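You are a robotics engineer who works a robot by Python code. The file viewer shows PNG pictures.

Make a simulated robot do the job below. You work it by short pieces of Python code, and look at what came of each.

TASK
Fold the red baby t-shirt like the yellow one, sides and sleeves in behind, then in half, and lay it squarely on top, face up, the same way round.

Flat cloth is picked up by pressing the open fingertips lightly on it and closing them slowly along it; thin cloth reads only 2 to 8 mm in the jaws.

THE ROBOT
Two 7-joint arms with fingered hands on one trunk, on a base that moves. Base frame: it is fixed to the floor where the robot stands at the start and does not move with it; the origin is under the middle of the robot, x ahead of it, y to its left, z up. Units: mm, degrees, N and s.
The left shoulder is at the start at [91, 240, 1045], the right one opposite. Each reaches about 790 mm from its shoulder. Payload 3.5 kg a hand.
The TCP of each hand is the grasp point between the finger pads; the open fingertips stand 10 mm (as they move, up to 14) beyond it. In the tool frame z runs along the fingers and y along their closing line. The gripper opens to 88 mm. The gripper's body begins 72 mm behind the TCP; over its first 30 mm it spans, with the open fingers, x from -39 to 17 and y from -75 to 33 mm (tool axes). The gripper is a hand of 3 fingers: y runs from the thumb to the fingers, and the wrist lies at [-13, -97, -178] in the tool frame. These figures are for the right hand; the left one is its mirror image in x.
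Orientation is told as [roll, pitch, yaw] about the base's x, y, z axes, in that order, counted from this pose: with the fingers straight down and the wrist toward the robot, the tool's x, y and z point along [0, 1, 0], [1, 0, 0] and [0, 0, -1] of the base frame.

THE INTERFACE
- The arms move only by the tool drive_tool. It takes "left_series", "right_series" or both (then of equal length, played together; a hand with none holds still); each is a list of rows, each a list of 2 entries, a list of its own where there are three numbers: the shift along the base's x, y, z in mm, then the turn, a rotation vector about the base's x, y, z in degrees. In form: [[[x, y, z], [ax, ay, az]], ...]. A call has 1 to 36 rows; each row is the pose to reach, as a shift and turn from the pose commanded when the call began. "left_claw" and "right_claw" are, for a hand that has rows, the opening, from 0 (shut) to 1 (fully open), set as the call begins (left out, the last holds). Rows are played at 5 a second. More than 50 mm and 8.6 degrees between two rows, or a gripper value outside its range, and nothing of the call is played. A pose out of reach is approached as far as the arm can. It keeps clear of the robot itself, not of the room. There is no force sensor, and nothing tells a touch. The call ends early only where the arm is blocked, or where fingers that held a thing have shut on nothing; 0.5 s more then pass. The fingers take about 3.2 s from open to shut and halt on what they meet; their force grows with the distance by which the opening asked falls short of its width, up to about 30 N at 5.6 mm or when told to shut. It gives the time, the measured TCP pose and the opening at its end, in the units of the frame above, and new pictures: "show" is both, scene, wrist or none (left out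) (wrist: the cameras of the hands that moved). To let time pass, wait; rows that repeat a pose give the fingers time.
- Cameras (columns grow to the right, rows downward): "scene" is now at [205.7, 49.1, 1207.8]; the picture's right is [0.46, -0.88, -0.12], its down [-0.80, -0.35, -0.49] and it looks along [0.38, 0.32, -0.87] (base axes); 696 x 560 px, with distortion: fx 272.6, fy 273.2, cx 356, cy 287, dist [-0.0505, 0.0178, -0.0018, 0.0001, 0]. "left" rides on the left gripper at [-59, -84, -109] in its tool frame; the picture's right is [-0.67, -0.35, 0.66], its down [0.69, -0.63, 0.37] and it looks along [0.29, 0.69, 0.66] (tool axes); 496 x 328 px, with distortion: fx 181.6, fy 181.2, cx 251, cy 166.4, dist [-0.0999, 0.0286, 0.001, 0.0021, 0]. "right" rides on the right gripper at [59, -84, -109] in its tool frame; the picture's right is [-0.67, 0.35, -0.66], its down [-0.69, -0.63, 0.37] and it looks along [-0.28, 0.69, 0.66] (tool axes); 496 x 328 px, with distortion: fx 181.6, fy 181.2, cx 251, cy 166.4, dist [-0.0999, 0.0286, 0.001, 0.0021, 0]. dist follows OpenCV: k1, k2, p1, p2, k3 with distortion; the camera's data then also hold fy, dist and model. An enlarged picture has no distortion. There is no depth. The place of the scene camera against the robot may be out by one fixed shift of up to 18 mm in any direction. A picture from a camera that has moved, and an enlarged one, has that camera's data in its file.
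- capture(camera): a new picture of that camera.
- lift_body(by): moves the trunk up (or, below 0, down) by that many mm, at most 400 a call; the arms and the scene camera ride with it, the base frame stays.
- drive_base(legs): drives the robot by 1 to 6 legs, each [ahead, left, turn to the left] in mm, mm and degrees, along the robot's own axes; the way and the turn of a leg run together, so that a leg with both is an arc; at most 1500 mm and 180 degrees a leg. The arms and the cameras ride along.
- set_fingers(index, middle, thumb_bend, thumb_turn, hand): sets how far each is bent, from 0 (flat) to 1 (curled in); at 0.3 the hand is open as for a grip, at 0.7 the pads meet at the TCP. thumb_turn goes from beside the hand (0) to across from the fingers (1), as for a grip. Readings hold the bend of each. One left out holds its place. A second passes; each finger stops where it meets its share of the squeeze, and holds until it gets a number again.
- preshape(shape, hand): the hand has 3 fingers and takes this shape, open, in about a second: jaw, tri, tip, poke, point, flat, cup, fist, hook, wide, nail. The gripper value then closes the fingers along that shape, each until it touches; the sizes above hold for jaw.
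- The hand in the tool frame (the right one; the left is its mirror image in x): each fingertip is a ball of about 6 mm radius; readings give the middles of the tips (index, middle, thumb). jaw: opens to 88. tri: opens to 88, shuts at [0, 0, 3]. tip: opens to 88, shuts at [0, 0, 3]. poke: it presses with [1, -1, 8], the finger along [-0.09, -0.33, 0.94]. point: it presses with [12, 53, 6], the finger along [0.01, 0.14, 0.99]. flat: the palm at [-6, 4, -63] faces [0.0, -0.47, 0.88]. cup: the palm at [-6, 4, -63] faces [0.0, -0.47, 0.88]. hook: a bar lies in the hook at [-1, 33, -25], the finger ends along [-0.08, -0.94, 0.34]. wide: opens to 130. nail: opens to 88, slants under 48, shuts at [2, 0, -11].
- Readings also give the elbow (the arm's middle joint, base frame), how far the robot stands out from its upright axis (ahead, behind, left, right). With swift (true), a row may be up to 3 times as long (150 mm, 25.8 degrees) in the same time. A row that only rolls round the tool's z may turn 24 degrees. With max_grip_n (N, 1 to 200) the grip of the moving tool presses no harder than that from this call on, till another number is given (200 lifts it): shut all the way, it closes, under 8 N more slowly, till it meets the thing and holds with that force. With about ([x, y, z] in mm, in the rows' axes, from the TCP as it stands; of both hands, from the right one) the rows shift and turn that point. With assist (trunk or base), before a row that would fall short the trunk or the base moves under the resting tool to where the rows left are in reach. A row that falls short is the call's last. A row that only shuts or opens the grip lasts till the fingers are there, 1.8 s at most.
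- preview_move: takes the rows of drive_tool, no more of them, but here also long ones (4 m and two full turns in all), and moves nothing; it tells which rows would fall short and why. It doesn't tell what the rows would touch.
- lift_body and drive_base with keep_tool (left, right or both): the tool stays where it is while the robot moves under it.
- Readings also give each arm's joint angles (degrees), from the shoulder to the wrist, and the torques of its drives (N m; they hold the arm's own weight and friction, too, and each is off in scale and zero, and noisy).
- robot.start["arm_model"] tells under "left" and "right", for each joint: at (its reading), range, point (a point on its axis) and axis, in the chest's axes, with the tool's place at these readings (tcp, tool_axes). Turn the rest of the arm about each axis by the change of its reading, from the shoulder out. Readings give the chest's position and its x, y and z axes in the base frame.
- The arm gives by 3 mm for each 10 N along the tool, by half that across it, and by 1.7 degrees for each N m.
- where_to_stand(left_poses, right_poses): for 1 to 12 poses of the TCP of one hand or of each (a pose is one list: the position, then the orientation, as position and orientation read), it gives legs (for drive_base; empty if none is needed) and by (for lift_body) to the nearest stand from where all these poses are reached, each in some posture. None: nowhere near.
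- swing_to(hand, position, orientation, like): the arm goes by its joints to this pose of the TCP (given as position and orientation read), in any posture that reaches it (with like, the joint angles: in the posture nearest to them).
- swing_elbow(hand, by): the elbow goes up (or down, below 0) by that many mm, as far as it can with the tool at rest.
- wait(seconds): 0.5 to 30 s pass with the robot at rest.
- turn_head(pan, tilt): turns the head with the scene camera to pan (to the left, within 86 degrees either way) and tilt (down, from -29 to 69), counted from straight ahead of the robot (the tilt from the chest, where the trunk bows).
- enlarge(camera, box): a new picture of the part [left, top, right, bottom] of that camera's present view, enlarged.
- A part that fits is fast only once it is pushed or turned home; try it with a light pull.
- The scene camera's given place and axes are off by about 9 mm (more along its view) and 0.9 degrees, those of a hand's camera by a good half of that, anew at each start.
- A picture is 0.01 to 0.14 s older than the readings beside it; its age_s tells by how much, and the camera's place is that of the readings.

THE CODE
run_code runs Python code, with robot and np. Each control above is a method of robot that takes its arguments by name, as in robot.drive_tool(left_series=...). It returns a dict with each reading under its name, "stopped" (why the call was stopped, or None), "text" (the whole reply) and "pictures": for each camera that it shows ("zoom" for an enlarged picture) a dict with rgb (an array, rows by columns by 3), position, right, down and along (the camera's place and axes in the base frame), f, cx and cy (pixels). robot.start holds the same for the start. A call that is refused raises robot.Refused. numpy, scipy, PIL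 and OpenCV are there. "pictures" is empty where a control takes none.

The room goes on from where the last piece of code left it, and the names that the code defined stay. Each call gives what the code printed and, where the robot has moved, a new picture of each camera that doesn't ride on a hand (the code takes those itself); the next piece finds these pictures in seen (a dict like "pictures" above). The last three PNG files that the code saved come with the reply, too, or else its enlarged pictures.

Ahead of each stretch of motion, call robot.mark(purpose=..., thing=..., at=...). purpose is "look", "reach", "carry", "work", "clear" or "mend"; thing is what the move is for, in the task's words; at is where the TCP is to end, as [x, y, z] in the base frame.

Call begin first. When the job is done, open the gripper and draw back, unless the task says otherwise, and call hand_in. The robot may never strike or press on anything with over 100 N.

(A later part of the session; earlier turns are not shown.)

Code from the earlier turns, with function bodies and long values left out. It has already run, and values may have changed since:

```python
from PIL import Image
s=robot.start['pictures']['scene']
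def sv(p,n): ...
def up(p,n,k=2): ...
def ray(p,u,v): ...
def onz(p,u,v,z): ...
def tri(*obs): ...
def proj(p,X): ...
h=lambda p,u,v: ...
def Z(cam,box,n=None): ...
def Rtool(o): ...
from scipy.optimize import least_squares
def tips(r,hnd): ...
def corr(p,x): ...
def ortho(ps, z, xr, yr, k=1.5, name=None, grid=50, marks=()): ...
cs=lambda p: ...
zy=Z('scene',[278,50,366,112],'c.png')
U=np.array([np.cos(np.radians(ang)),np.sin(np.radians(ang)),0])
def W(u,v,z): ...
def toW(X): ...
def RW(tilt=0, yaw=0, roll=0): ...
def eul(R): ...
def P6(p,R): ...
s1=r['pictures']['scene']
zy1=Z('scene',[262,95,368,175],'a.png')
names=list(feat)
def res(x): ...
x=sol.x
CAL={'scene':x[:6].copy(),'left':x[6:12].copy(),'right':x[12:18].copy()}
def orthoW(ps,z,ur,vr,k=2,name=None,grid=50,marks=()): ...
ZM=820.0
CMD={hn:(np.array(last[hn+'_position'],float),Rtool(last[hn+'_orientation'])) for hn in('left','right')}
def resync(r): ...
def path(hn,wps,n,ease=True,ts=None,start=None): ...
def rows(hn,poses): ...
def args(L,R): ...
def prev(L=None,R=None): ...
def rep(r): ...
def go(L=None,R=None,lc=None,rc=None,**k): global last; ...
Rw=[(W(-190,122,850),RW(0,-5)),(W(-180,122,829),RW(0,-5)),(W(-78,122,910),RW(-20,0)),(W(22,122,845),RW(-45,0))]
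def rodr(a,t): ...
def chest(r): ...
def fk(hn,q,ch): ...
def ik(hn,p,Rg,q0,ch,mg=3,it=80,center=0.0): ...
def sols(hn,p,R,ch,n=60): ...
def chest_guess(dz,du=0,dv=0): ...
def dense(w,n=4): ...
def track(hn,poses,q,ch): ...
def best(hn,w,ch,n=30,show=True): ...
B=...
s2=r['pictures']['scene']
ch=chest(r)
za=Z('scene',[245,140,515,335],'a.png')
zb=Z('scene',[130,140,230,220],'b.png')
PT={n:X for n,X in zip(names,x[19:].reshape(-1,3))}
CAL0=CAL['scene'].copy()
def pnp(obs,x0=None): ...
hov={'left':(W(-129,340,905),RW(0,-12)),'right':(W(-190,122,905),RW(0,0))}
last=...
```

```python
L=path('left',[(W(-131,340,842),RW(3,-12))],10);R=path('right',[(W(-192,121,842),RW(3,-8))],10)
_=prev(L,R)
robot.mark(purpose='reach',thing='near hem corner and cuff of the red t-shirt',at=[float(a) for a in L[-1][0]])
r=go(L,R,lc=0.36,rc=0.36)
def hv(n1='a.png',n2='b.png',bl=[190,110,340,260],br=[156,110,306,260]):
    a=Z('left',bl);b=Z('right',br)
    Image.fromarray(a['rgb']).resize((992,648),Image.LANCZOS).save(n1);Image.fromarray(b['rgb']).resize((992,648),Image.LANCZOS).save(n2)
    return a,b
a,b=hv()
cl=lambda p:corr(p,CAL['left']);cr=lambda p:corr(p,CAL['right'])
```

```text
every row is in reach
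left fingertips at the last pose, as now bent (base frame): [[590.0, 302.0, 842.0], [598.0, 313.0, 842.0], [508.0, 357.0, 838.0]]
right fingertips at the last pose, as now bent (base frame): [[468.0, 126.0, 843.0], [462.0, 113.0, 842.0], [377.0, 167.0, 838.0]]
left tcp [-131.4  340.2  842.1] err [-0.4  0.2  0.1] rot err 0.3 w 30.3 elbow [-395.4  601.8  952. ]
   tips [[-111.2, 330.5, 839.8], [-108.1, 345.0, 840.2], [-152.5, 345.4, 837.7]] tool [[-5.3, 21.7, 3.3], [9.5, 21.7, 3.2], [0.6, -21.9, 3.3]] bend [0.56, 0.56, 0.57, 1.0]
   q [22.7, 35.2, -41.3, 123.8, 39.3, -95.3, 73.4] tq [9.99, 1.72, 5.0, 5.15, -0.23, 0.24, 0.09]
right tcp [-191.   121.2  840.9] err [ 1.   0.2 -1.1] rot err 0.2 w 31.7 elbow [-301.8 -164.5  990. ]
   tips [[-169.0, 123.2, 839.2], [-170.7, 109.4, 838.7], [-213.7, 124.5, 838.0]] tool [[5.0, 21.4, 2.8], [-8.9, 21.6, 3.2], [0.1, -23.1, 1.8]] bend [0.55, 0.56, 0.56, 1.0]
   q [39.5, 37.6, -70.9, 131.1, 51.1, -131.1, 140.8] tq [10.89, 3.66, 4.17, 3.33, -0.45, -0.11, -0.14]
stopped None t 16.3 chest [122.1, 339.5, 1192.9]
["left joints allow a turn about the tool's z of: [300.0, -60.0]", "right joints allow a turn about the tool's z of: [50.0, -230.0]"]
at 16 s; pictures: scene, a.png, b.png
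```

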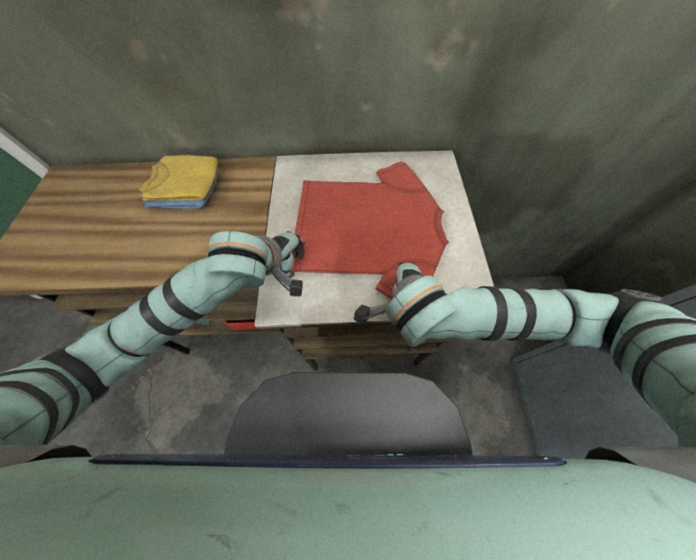

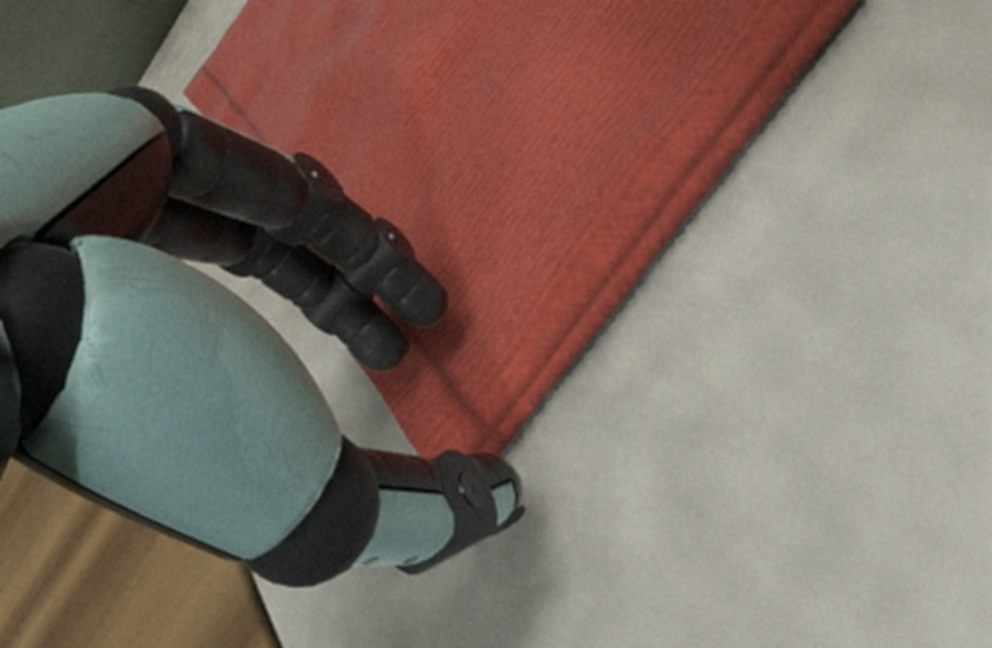

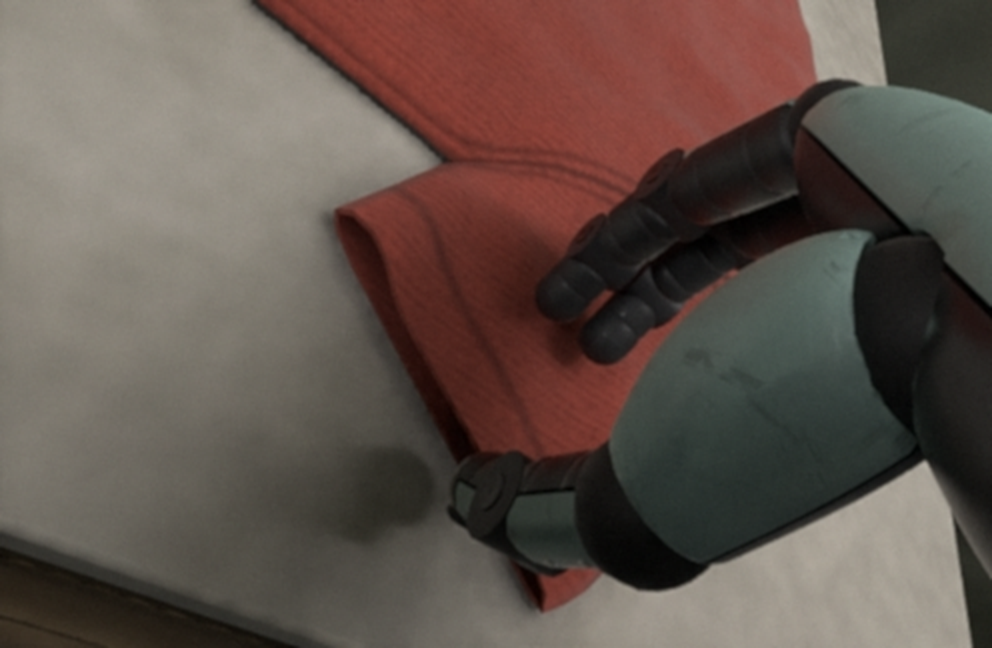

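```python
L=path('left',[(W(-129,340,829),RW(3,-12))],4);R=path('right',[(W(-192,121,829.5),RW(3,-8))],4)
r=go(L,R)
a,b=hv()
```

```text
left tcp [-130.1  340.2  831.3] err [-1.1  0.2  2.3] rot err 0.2 w 30.7 elbow [-397.2  601.2  951. ]
   tips [[-109.9, 330.4, 829.0], [-106.8, 344.9, 829.3], [-151.1, 346.1, 828.6]] tool [[-5.3, 21.7, 3.3], [9.5, 21.7, 3.2], [1.4, -21.9, 1.7]] bend [0.56, 0.56, 0.57, 1.0]
   q [22.4, 35.1, -42.0, 121.8, 37.5, -92.4, 72.4] tq [7.21, 1.88, 2.89, 2.69, 0.24, -0.1, 0.05]
right tcp [-191.5  120.7  830.5] err [ 0.5 -0.3  1. ] rot err 0.3 w 32.1 elbow [-302.4 -165.8  991. ]
   tips [[-169.5, 122.7, 828.7], [-171.2, 108.9, 828.3], [-212.8, 124.4, 828.1]] tool [[5.0, 21.4, 2.8], [-8.9, 21.6, 3.2], [0.7, -21.7, 1.4]] bend [0.55, 0.56, 0.55, 1.0]
   q [39.4, 37.9, -72.4, 129.5, 48.5, -127.7, 139.7] tq [8.51, 5.19, 2.73, 2.29, 0.22, 0.2, -0.15]
stopped None t 17.6 chest [120.6, 339.9, 1193.1]
["left joints allow a turn about the tool's z of: [300.0, -70.0]", "right joints allow a turn about the tool's z of: [50.0, -230.0]"]
at 18 s; pictures: scene, a.png, b.png
```

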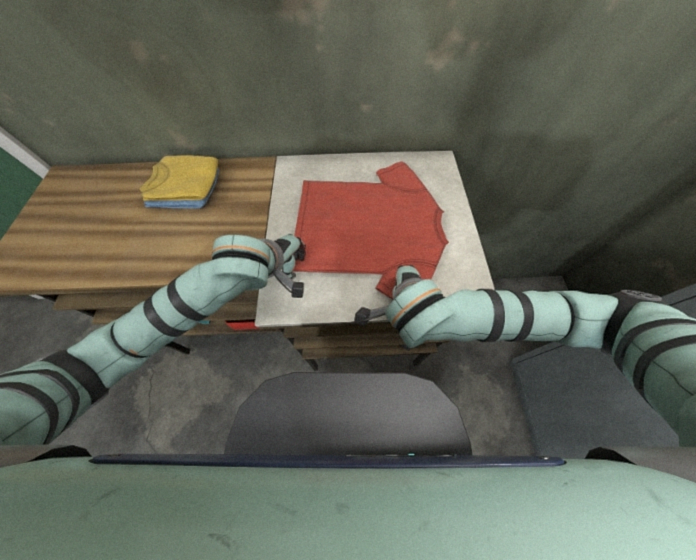

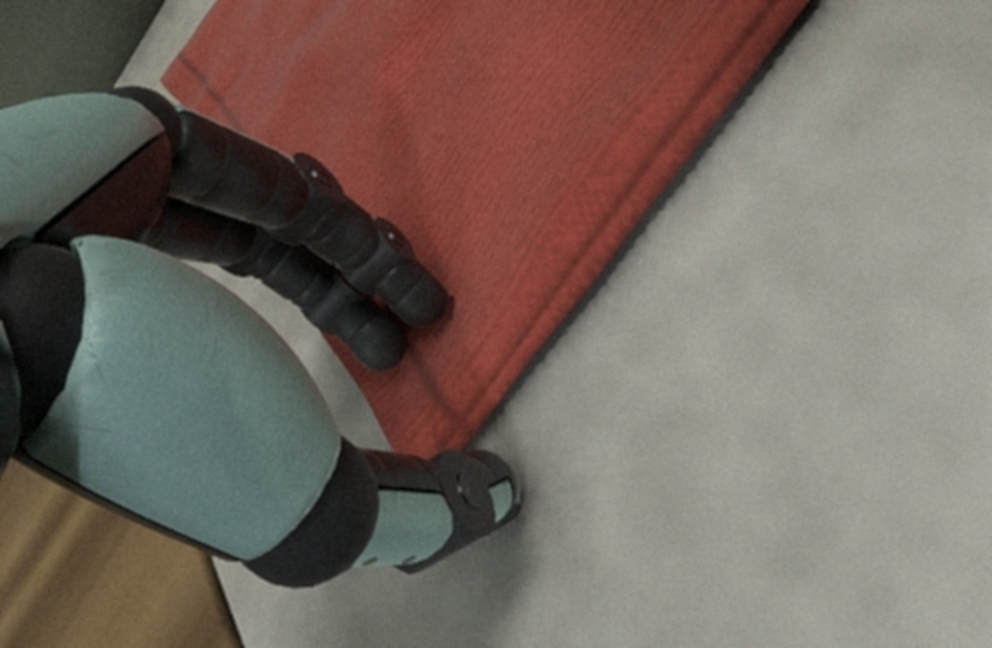

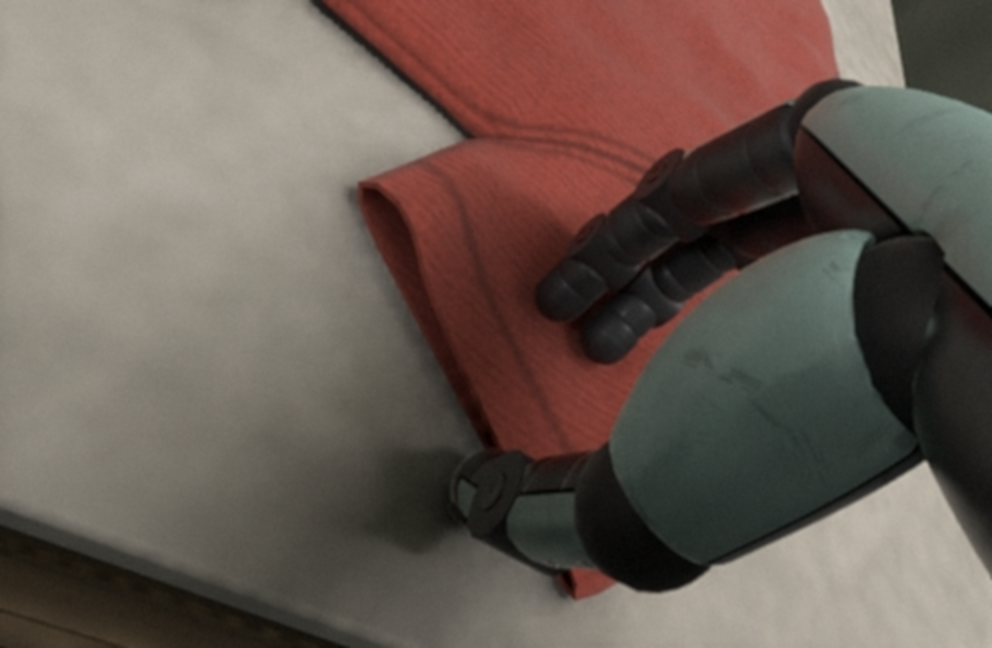

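```python
robot.mark(purpose='work',thing='pinch near hem corner and cuff of the red t-shirt',at=[float(a) for a in W(-117,338,829)])
def closing(hn,d,n=5,hold=3,Rn=None,dz=0):
    p,R=CMD[hn];Rn=R if Rn is None else Rn
    y=R[:,1].copy();y[2]=0;y/=np.linalg.norm(y)
    return [(p+(y*d+[0,0,dz])*min(1,(i+1)/n),Rn) for i in range(n+hold)]
r=go(closing('left',12,Rn=RW(0,-12)),closing('right',12,Rn=RW(0,-8)),lc=0,rc=0)
a,b=hv()
```

```text
left tcp [-117.4  337.2  831.3] err [-0.1 -0.3  2.3] rot err 0.3 w 0.0 elbow [-381.  594.  954.]
   tips [[-120.3, 332.9, 829.4], [-114.4, 347.2, 828.4], [-124.6, 338.7, 828.5]] tool [[-4.8, -2.0, 1.9], [10.4, 0.8, 2.9], [0.0, -7.4, 2.8]] bend [0.72, 0.71, 0.7, 1.0]
   q [25.3, 33.8, -40.9, 118.4, 42.7, -94.2, 71.6] tq [7.14, 2.39, 2.93, 2.74, 0.2, -0.51, 0.02]
right tcp [-179.4  119.7  830.2] err [0.8 0.4 0.7] rot err 0.3 w 0.0 elbow [-292.6 -166.6 1000. ]
   tips [[-177.3, 125.9, 826.8], [-180.9, 110.4, 828.0], [-187.9, 120.3, 826.5]] tool [[6.4, 1.2, 3.4], [-9.5, -0.3, 2.2], [-0.6, -8.6, 3.7]] bend [0.71, 0.72, 0.69, 1.0]
   q [41.7, 38.6, -70.9, 127.6, 52.1, -124.8, 137.5] tq [8.4, 4.31, 2.56, 2.71, 0.09, 0.19, -0.15]
stopped None t 19.7 chest [121.2, 339.5, 1192.7]
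["left joints allow a turn about the tool's z of: [290.0, -70.0]", "right joints allow a turn about the tool's z of: [50.0, -100.0]"]
at 20 s; pictures: scene, a.png, b.png
```

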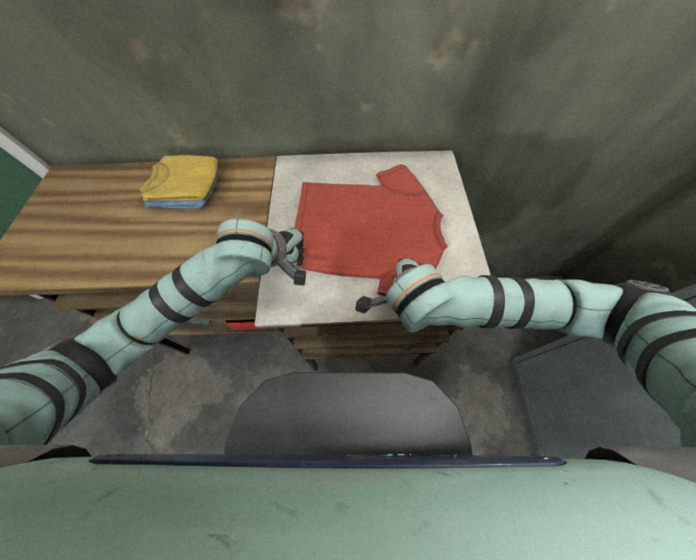

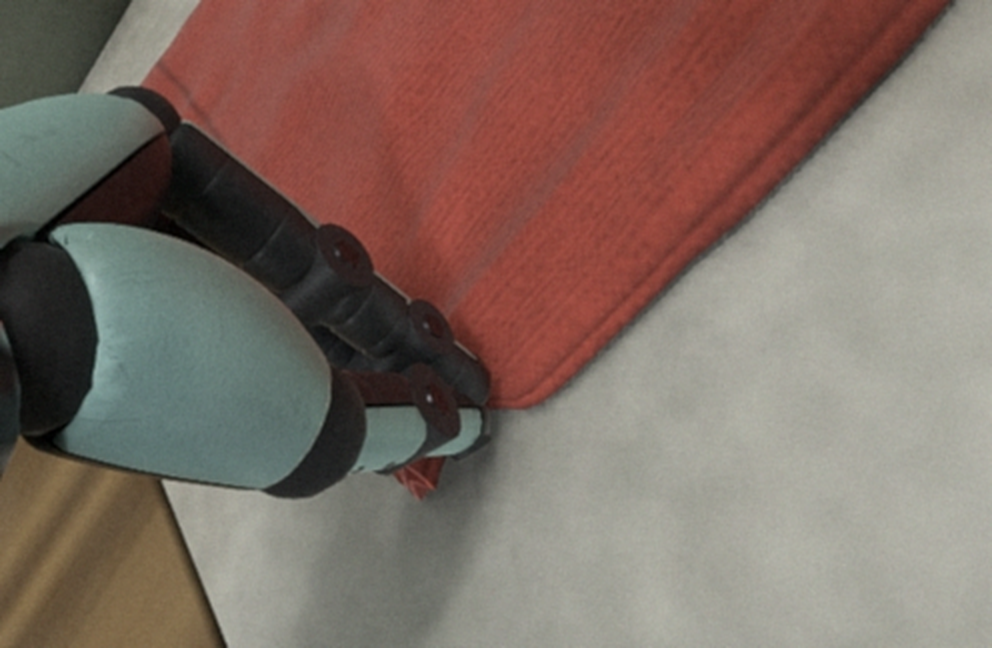

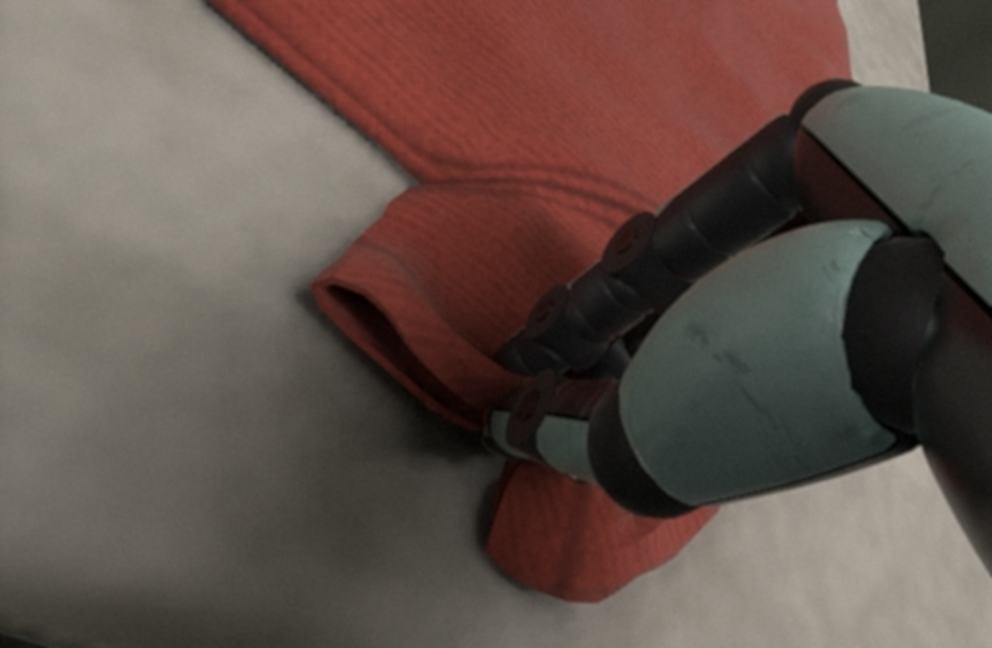

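```python
def top(n='c.png',z=ZM+5,ur=(-270,290),vr=(-60,440),k=1.8,box=[245,140,515,335]):
    zz=Z('scene',box);orthoW([cs(zz)],z,ur,vr,k,n);return zz
robot.mark(purpose='work',thing='fold near side and sleeve of the red t-shirt',at=[float(a) for a in W(-45,338,845)])
L=path('left',[(W(-115,338,846),RW(-3,-11)),(W(-106,338,858),RW(-10,-10))],7)
R=path('right',[(W(-175,120,860),RW(-2,-7)),(W(-152,120,890),RW(-7,-6))],7)
r=go(L,R)
a,b=hv(bl=[160,80,400,280],br=[96,80,336,280]);zz=top()
```

```text
left tcp [-106.3  337.8  858. ] err [-0.3 -0.2 -0. ] rot err 0.3 w 0.0 elbow [-345.2  578.9  967. ]
   tips [[-110.2, 332.8, 857.1], [-102.2, 348.9, 851.7], [-104.7, 339.4, 856.4]] tool [[-5.6, -2.8, 1.6], [11.8, 3.0, 5.5], [1.9, 1.5, 1.3]] bend [0.72, 0.69, 0.7, 1.0]
   q [32.2, 31.4, -36.0, 114.4, 62.1, -109.6, 76.9] tq [12.05, 1.93, 5.44, 5.14, -0.2, 0.2, 0.13]
right tcp [-152.   119.8  889.4] err [ 0.  -0.2 -0.6] rot err 0.3 w 0.0 elbow [-261.6 -164.4 1034. ]
   tips [[-151.2, 124.5, 886.5], [-153.1, 110.6, 887.5], [-159.8, 120.5, 887.5]] tool [[4.8, 0.7, 2.8], [-9.3, 0.1, 2.0], [-0.1, -7.5, 2.9]] bend [0.71, 0.72, 0.7, 1.0]
   q [49.1, 40.1, -59.9, 127.6, 75.8, -130.2, 134.5] tq [13.41, 5.74, 4.95, 2.96, -0.29, -0.1, -0.05]
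stopped None t 22.4 chest [122.7, 339.2, 1193.1]
["left joints allow a turn about the tool's z of: [170.0, -60.0]", "right joints allow a turn about the tool's z of: [20.0, -330.0]"]
at 22 s; pictures: scene, a.png, b.png, c.png
```

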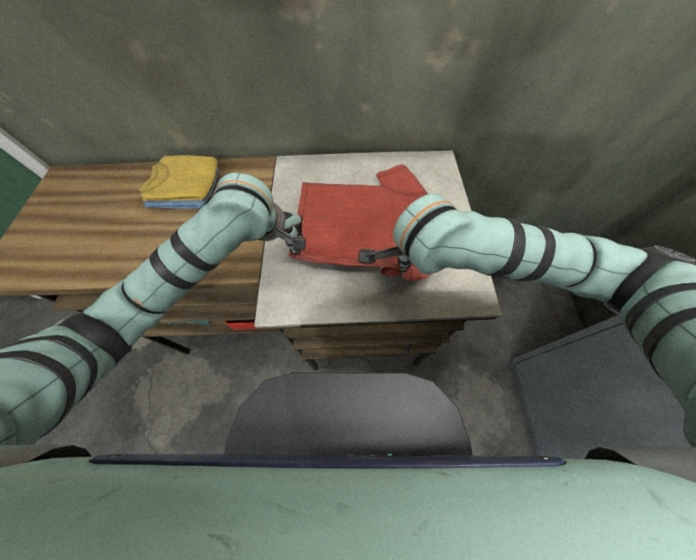

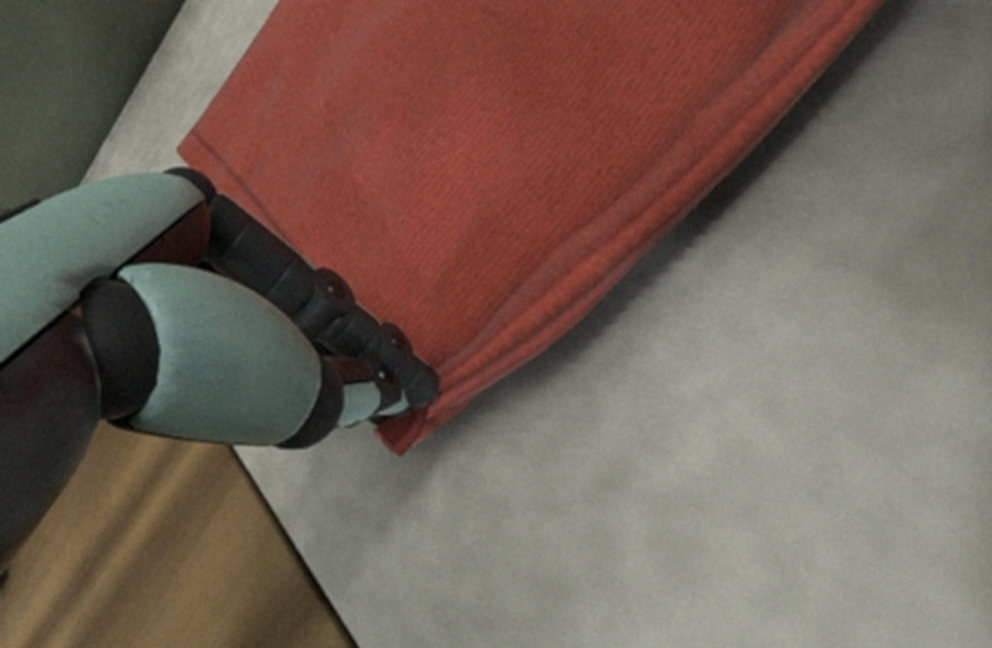

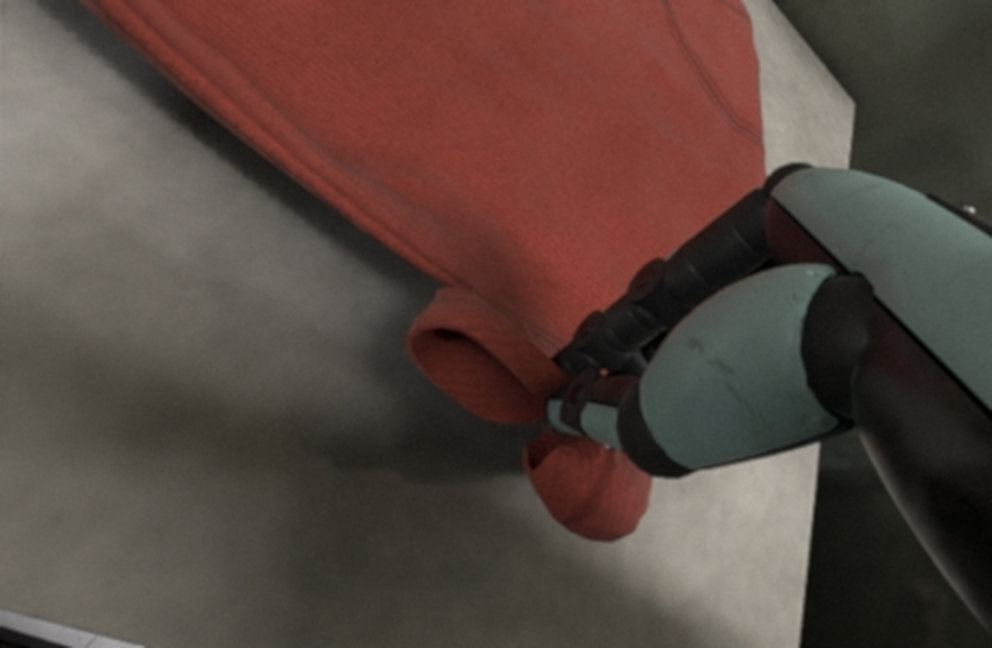

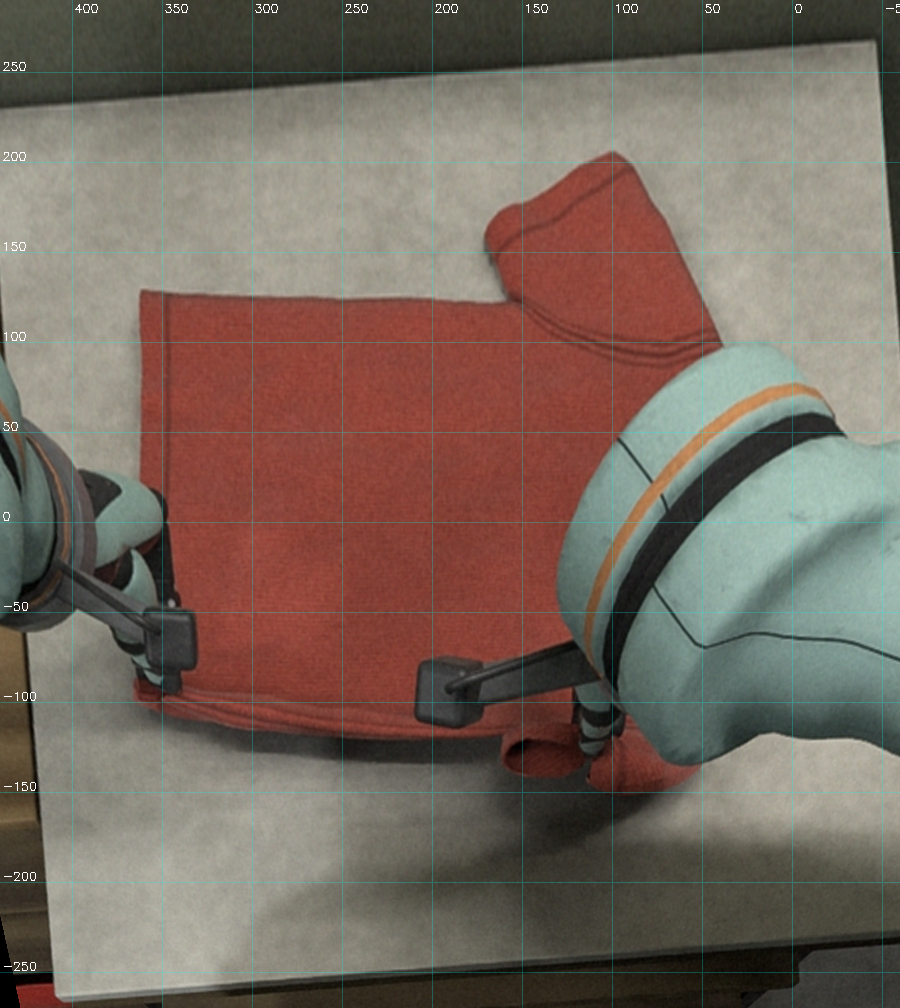

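```python
L=path('left',[(W(-88,338,864),RW(-20,-8)),(W(-66,338,858),RW(-34,-5)),(W(-52,338,843),RW(-45,-3))],16,ts=[.33,.68,1])
R=path('right',[(W(-88,120,908),RW(-16,-4)),(W(-22,120,884),RW(-25,-2)),(W(10,120,845),RW(-31,0))],16,ts=[.33,.68,1])
p=prev(L,R)
if 'every row is in reach' in p['text']:
    r=go(L,R)
    a,b=hv(bl=[140,40,420,280],br=[76,40,356,280]);zz=top()
```

```text
every row is in reach
left fingertips at the last pose, as now bent (base frame): [[620.0, 300.0, 844.0], [627.0, 315.0, 836.0], [626.0, 306.0, 842.0]]
right fingertips at the last pose, as now bent (base frame): [[613.0, 83.0, 842.0], [609.0, 69.0, 843.0], [605.0, 80.0, 847.0]]
left tcp [-51.3 338.1 842.5] err [ 0.7  0.1 -0.5] rot err 0.2 w 0.0 elbow [-245.4  501.1 1030. ]
   tips [[-54.6, 332.7, 843.6], [-52.6, 349.7, 836.0], [-51.1, 339.9, 840.4]] tool [[-5.6, -2.8, 1.6], [11.8, 3.0, 5.5], [1.9, 1.5, 1.3]] bend [0.72, 0.68, 0.7, 1.0]
   q [55.6, 20.6, -36.1, 64.8, 95.5, -126.6, 77.9] tq [18.32, 2.29, 5.03, 4.98, 0.08, 0.07, 0.04]
right tcp [ 10.3 119.9 844.6] err [ 0.3 -0.1 -0.4] rot err 0.4 w 0.0 elbow [-210.4  -70.6 1060. ]
   tips [[8.7, 124.7, 842.6], [9.4, 110.6, 842.9], [2.9, 119.9, 845.8]] tool [[4.8, -0.4, 2.6], [-9.3, 0.1, 2.0], [0.0, -7.0, 2.8]] bend [0.71, 0.72, 0.7, 1.0]
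   q [62.0, 24.3, -48.1, 63.6, 84.7, -104.9, 76.6] tq [19.87, 4.88, 5.39, 2.66, -0.04, 0.07, -0.18]
stopped None t 26.4 chest [124.0, 338.8, 1193.1]
["left joints allow a turn about the tool's z of: [60.0, -60.0]", "right joints allow a turn about the tool's z of: [50.0, -60.0]"]
at 27 s; pictures: scene, a.png, b.png, c.png
```

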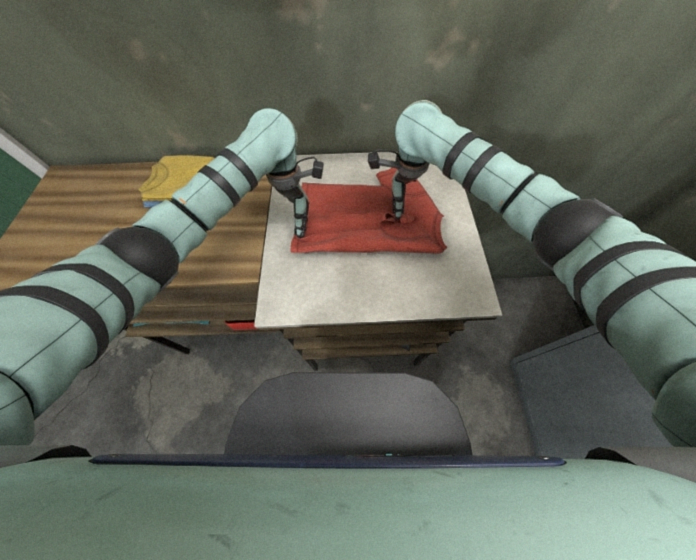

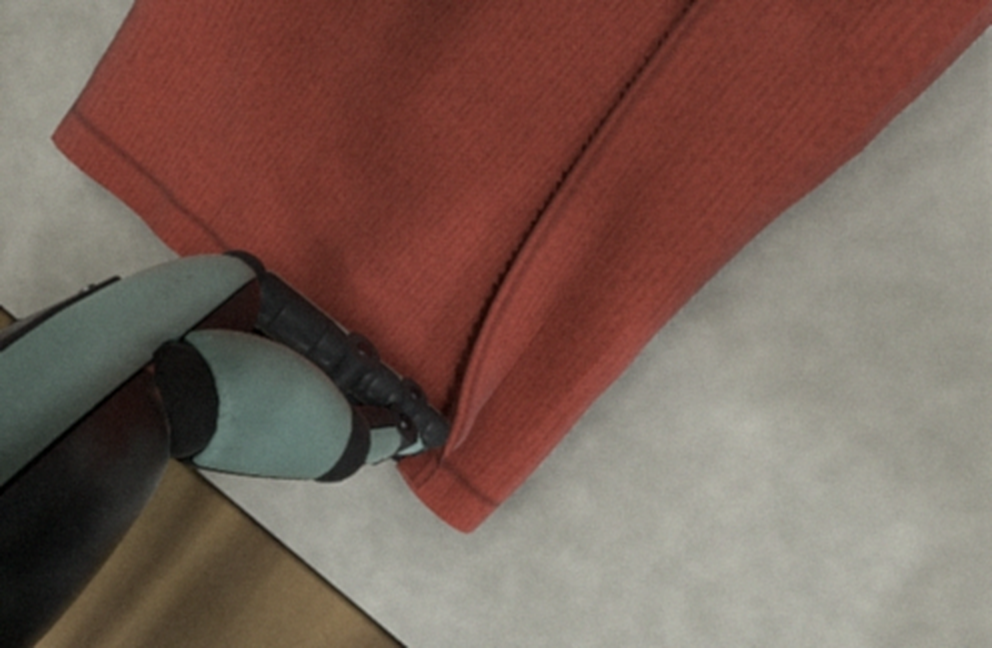

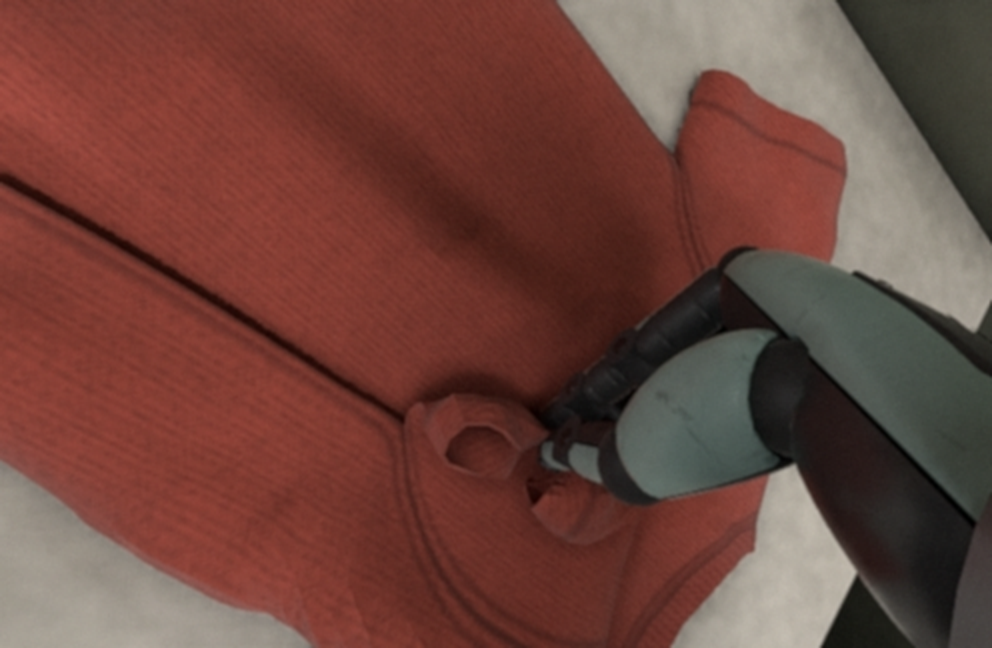

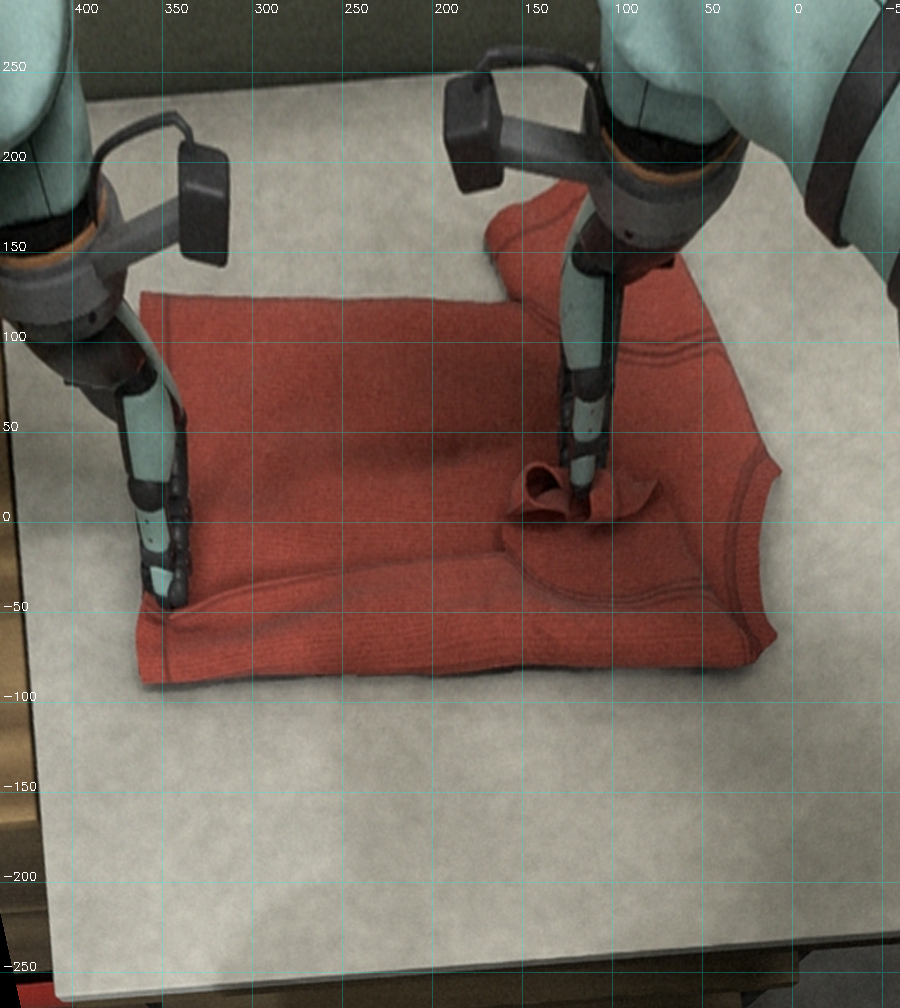

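```python
L=path('left',[(W(-42,338,841),RW(-47,-3))],4)
R=path('right',[(W(-6,120,843),RW(-37,0))],4)
p=prev(L,R)
if 'every row is in reach' in p['text']:
    r=go(L,R)
    a,b=hv(bl=[140,40,420,280],br=[76,40,356,280]);zz=top(ur=(-150,230),vr=(-30,400),k=2.4)
```

```text
every row is in reach
left fingertips at the last pose, as now bent (base frame): [[629.0, 297.0, 842.0], [636.0, 311.0, 834.0], [635.0, 302.0, 840.0]]
right fingertips at the last pose, as now bent (base frame): [[597.0, 88.0, 841.0], [593.0, 75.0, 841.0], [590.0, 85.0, 845.0]]
left tcp [-41.3 337.7 840.3] err [ 0.7 -0.3 -0.7] rot err 0.3 w 0.0 elbow [-236.7  485.1 1040. ]
   tips [[-44.5, 332.2, 841.5], [-42.9, 349.3, 833.9], [-41.2, 339.5, 838.2]] tool [[-5.6, -2.8, 1.6], [11.8, 3.0, 5.5], [1.9, 1.5, 1.3]] bend [0.72, 0.68, 0.7, 1.0]
   q [58.6, 18.4, -35.7, 56.5, 95.2, -125.6, 73.7] tq [19.09, 2.36, 4.77, 4.78, 0.12, 0.11, 0.06]
right tcp [ -5.4 119.6 843.3] err [ 0.6 -0.4  0.3] rot err 0.1 w 0.0 elbow [-209.2  -64.9 1061. ]
   tips [[-7.3, 124.4, 841.5], [-6.5, 111.1, 840.8], [-12.7, 119.6, 845.3]] tool [[4.8, -0.4, 2.6], [-8.5, 0.7, 2.6], [0.0, -7.0, 2.8]] bend [0.71, 0.72, 0.7, 1.0]
   q [62.5, 23.3, -47.6, 60.6, 91.3, -109.9, 77.1] tq [20.3, 5.04, 4.9, 2.58, 0.1, 0.07, -0.14]
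stopped None t 27.8 chest [124.0, 338.7, 1193.1]
["left joints allow a turn about the tool's z of: [50.0, -50.0]", "right joints allow a turn about the tool's z of: [50.0, -60.0]"]
at 28 s; pictures: scene, a.png, b.png, c.png
```

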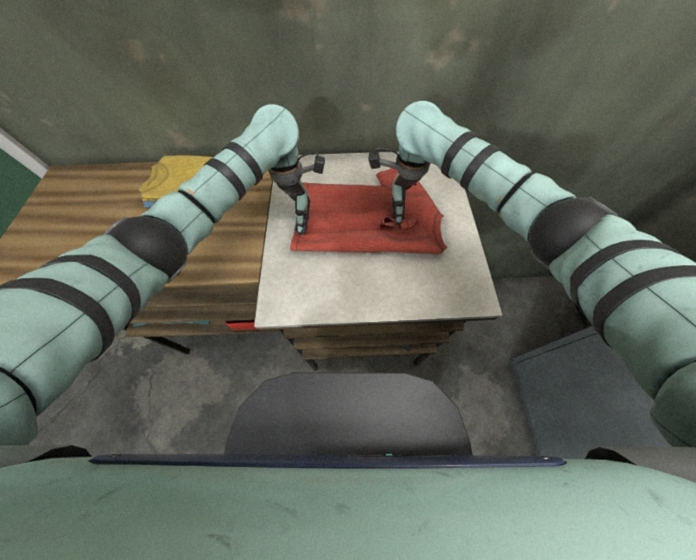

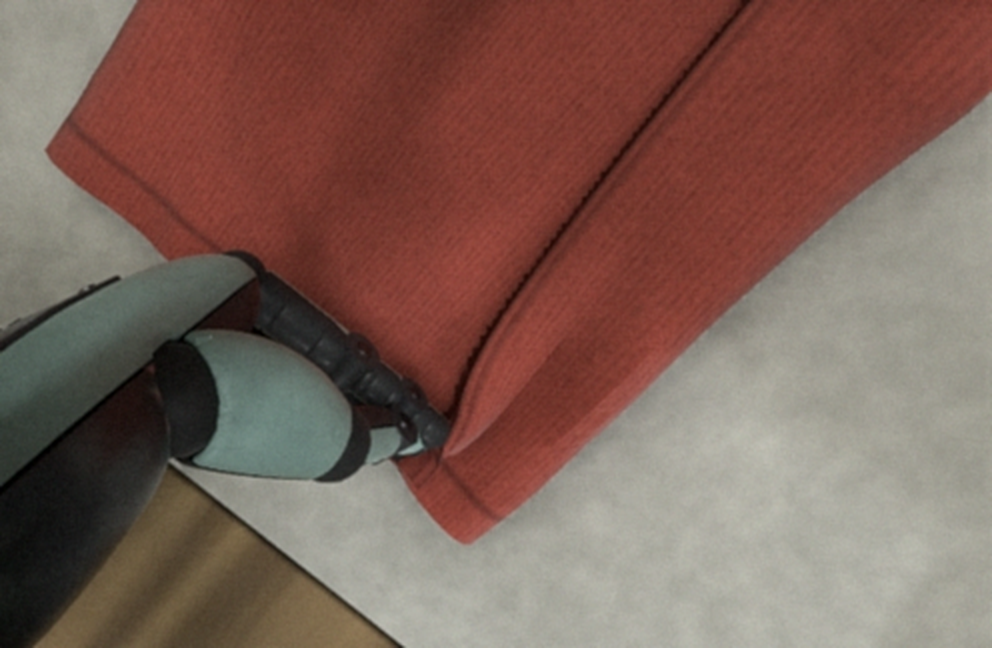

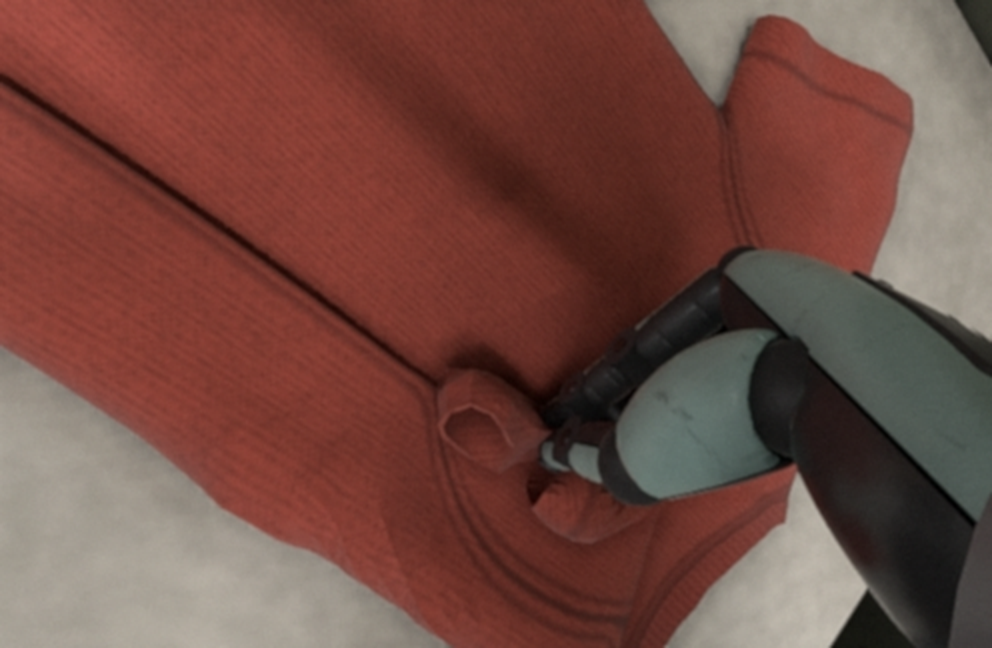

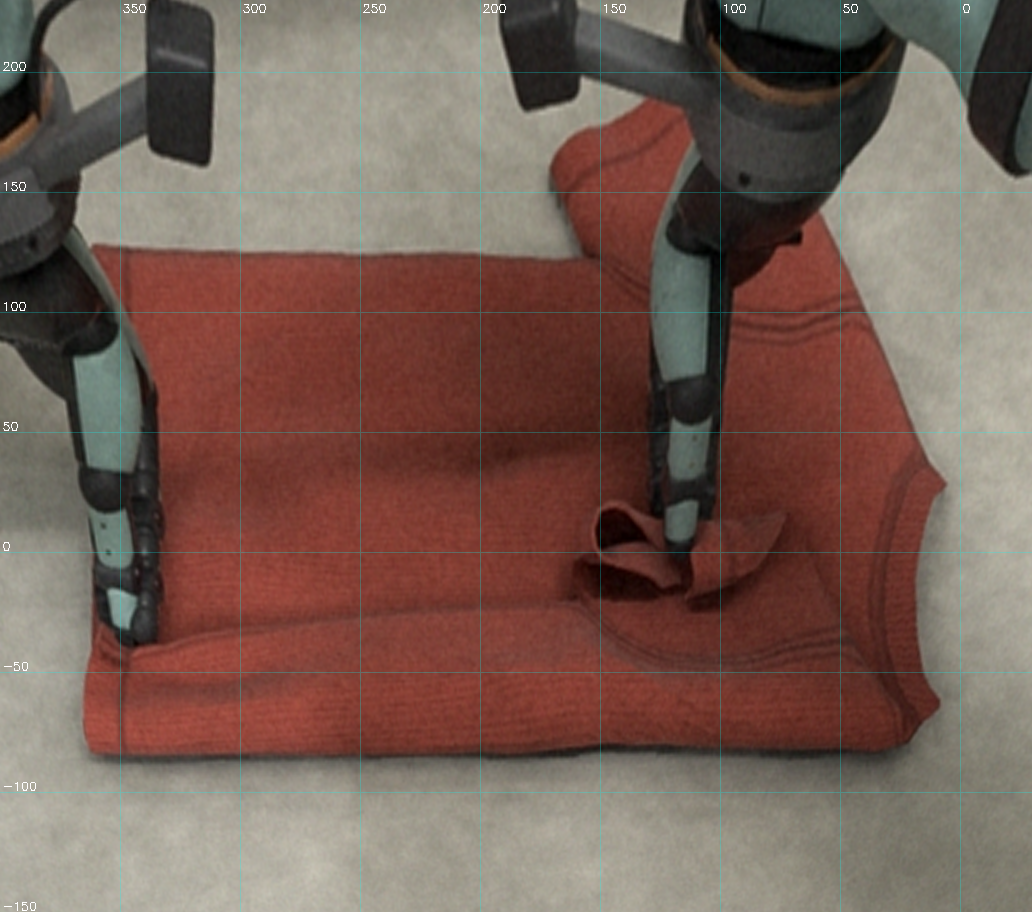

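```python
robot.mark(purpose='clear',thing='near side and sleeve of the red t-shirt',at=[float(a) for a in W(20,338,875)])
L=path('left',[(W(-41,338,845),RW(-43,-3)),(W(-30,338,846),RW(-32,-3)),(W(5,338,847),RW(-16,-3)),(W(35,338,880),RW(-6,-3))],18,ts=[.28,.45,.75,1],ease=False)
R=path('right',[(W(-2,120,845),RW(-34,0)),(W(14,120,846),RW(-26,0)),(W(62,120,847),RW(-10,0)),(W(85,120,880),RW(-2,0))],18,ts=[.28,.45,.78,1],ease=False)
p=prev(L,R)
if 'every row is in reach' in p['text']:
    r=go(L,R,lc=.28,rc=.28)
    a,b=hv(bl=[140,40,496,328],br=[0,40,356,328]);zz=top(ur=(-150,230),vr=(-30,400),k=2.4)
```

```text
every row is in reach
left fingertips at the last pose, as now bent (base frame): [[702.0, 272.0, 878.0], [713.0, 285.0, 874.0], [709.0, 277.0, 879.0]]
right fingertips at the last pose, as now bent (base frame): [[685.0, 58.0, 877.0], [681.0, 44.0, 878.0], [677.0, 56.0, 877.0]]
left tcp [ 35.6 338.2 879.7] err [ 0.6  0.2 -0.3] rot err 0.1 w 24.9 elbow [-264.4  534.8 1019. ]
   tips [[52.4, 332.7, 875.2], [53.2, 346.8, 874.7], [16.6, 339.5, 880.1]] tool [[-4.6, 17.4, 2.7], [9.5, 17.5, 3.1], [0.3, -19.0, 1.6]] bend [0.59, 0.59, 0.58, 1.0]
   q [50.8, 26.2, -36.5, 84.1, 57.3, -95.8, 68.8] tq [17.16, 2.25, 6.0, 4.82, -0.28, 0.3, 0.06]
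right tcp [ 85.6 120.2 879.7] err [ 0.6  0.2 -0.3] rot err 0.1 w 24.9 elbow [-214.6  -92.2 1060. ]
   tips [[103.5, 125.3, 875.5], [103.0, 111.9, 875.7], [66.9, 120.6, 878.6]] tool [[5.1, 18.0, 3.5], [-8.3, 17.5, 3.4], [0.4, -18.7, 1.8]] bend [0.59, 0.59, 0.58, 1.0]
   q [60.6, 28.1, -49.3, 73.6, 55.6, -84.7, 77.1] tq [18.91, 6.27, 5.45, 3.09, -0.39, 0.22, -0.08]
stopped None t 32.0 chest [123.9, 338.9, 1193.1]
["left joints allow a turn about the tool's z of: [90.0, -90.0]", "right joints allow a turn about the tool's z of: [70.0, -80.0]"]
at 32 s; pictures: scene, a.png, b.png, c.png
```

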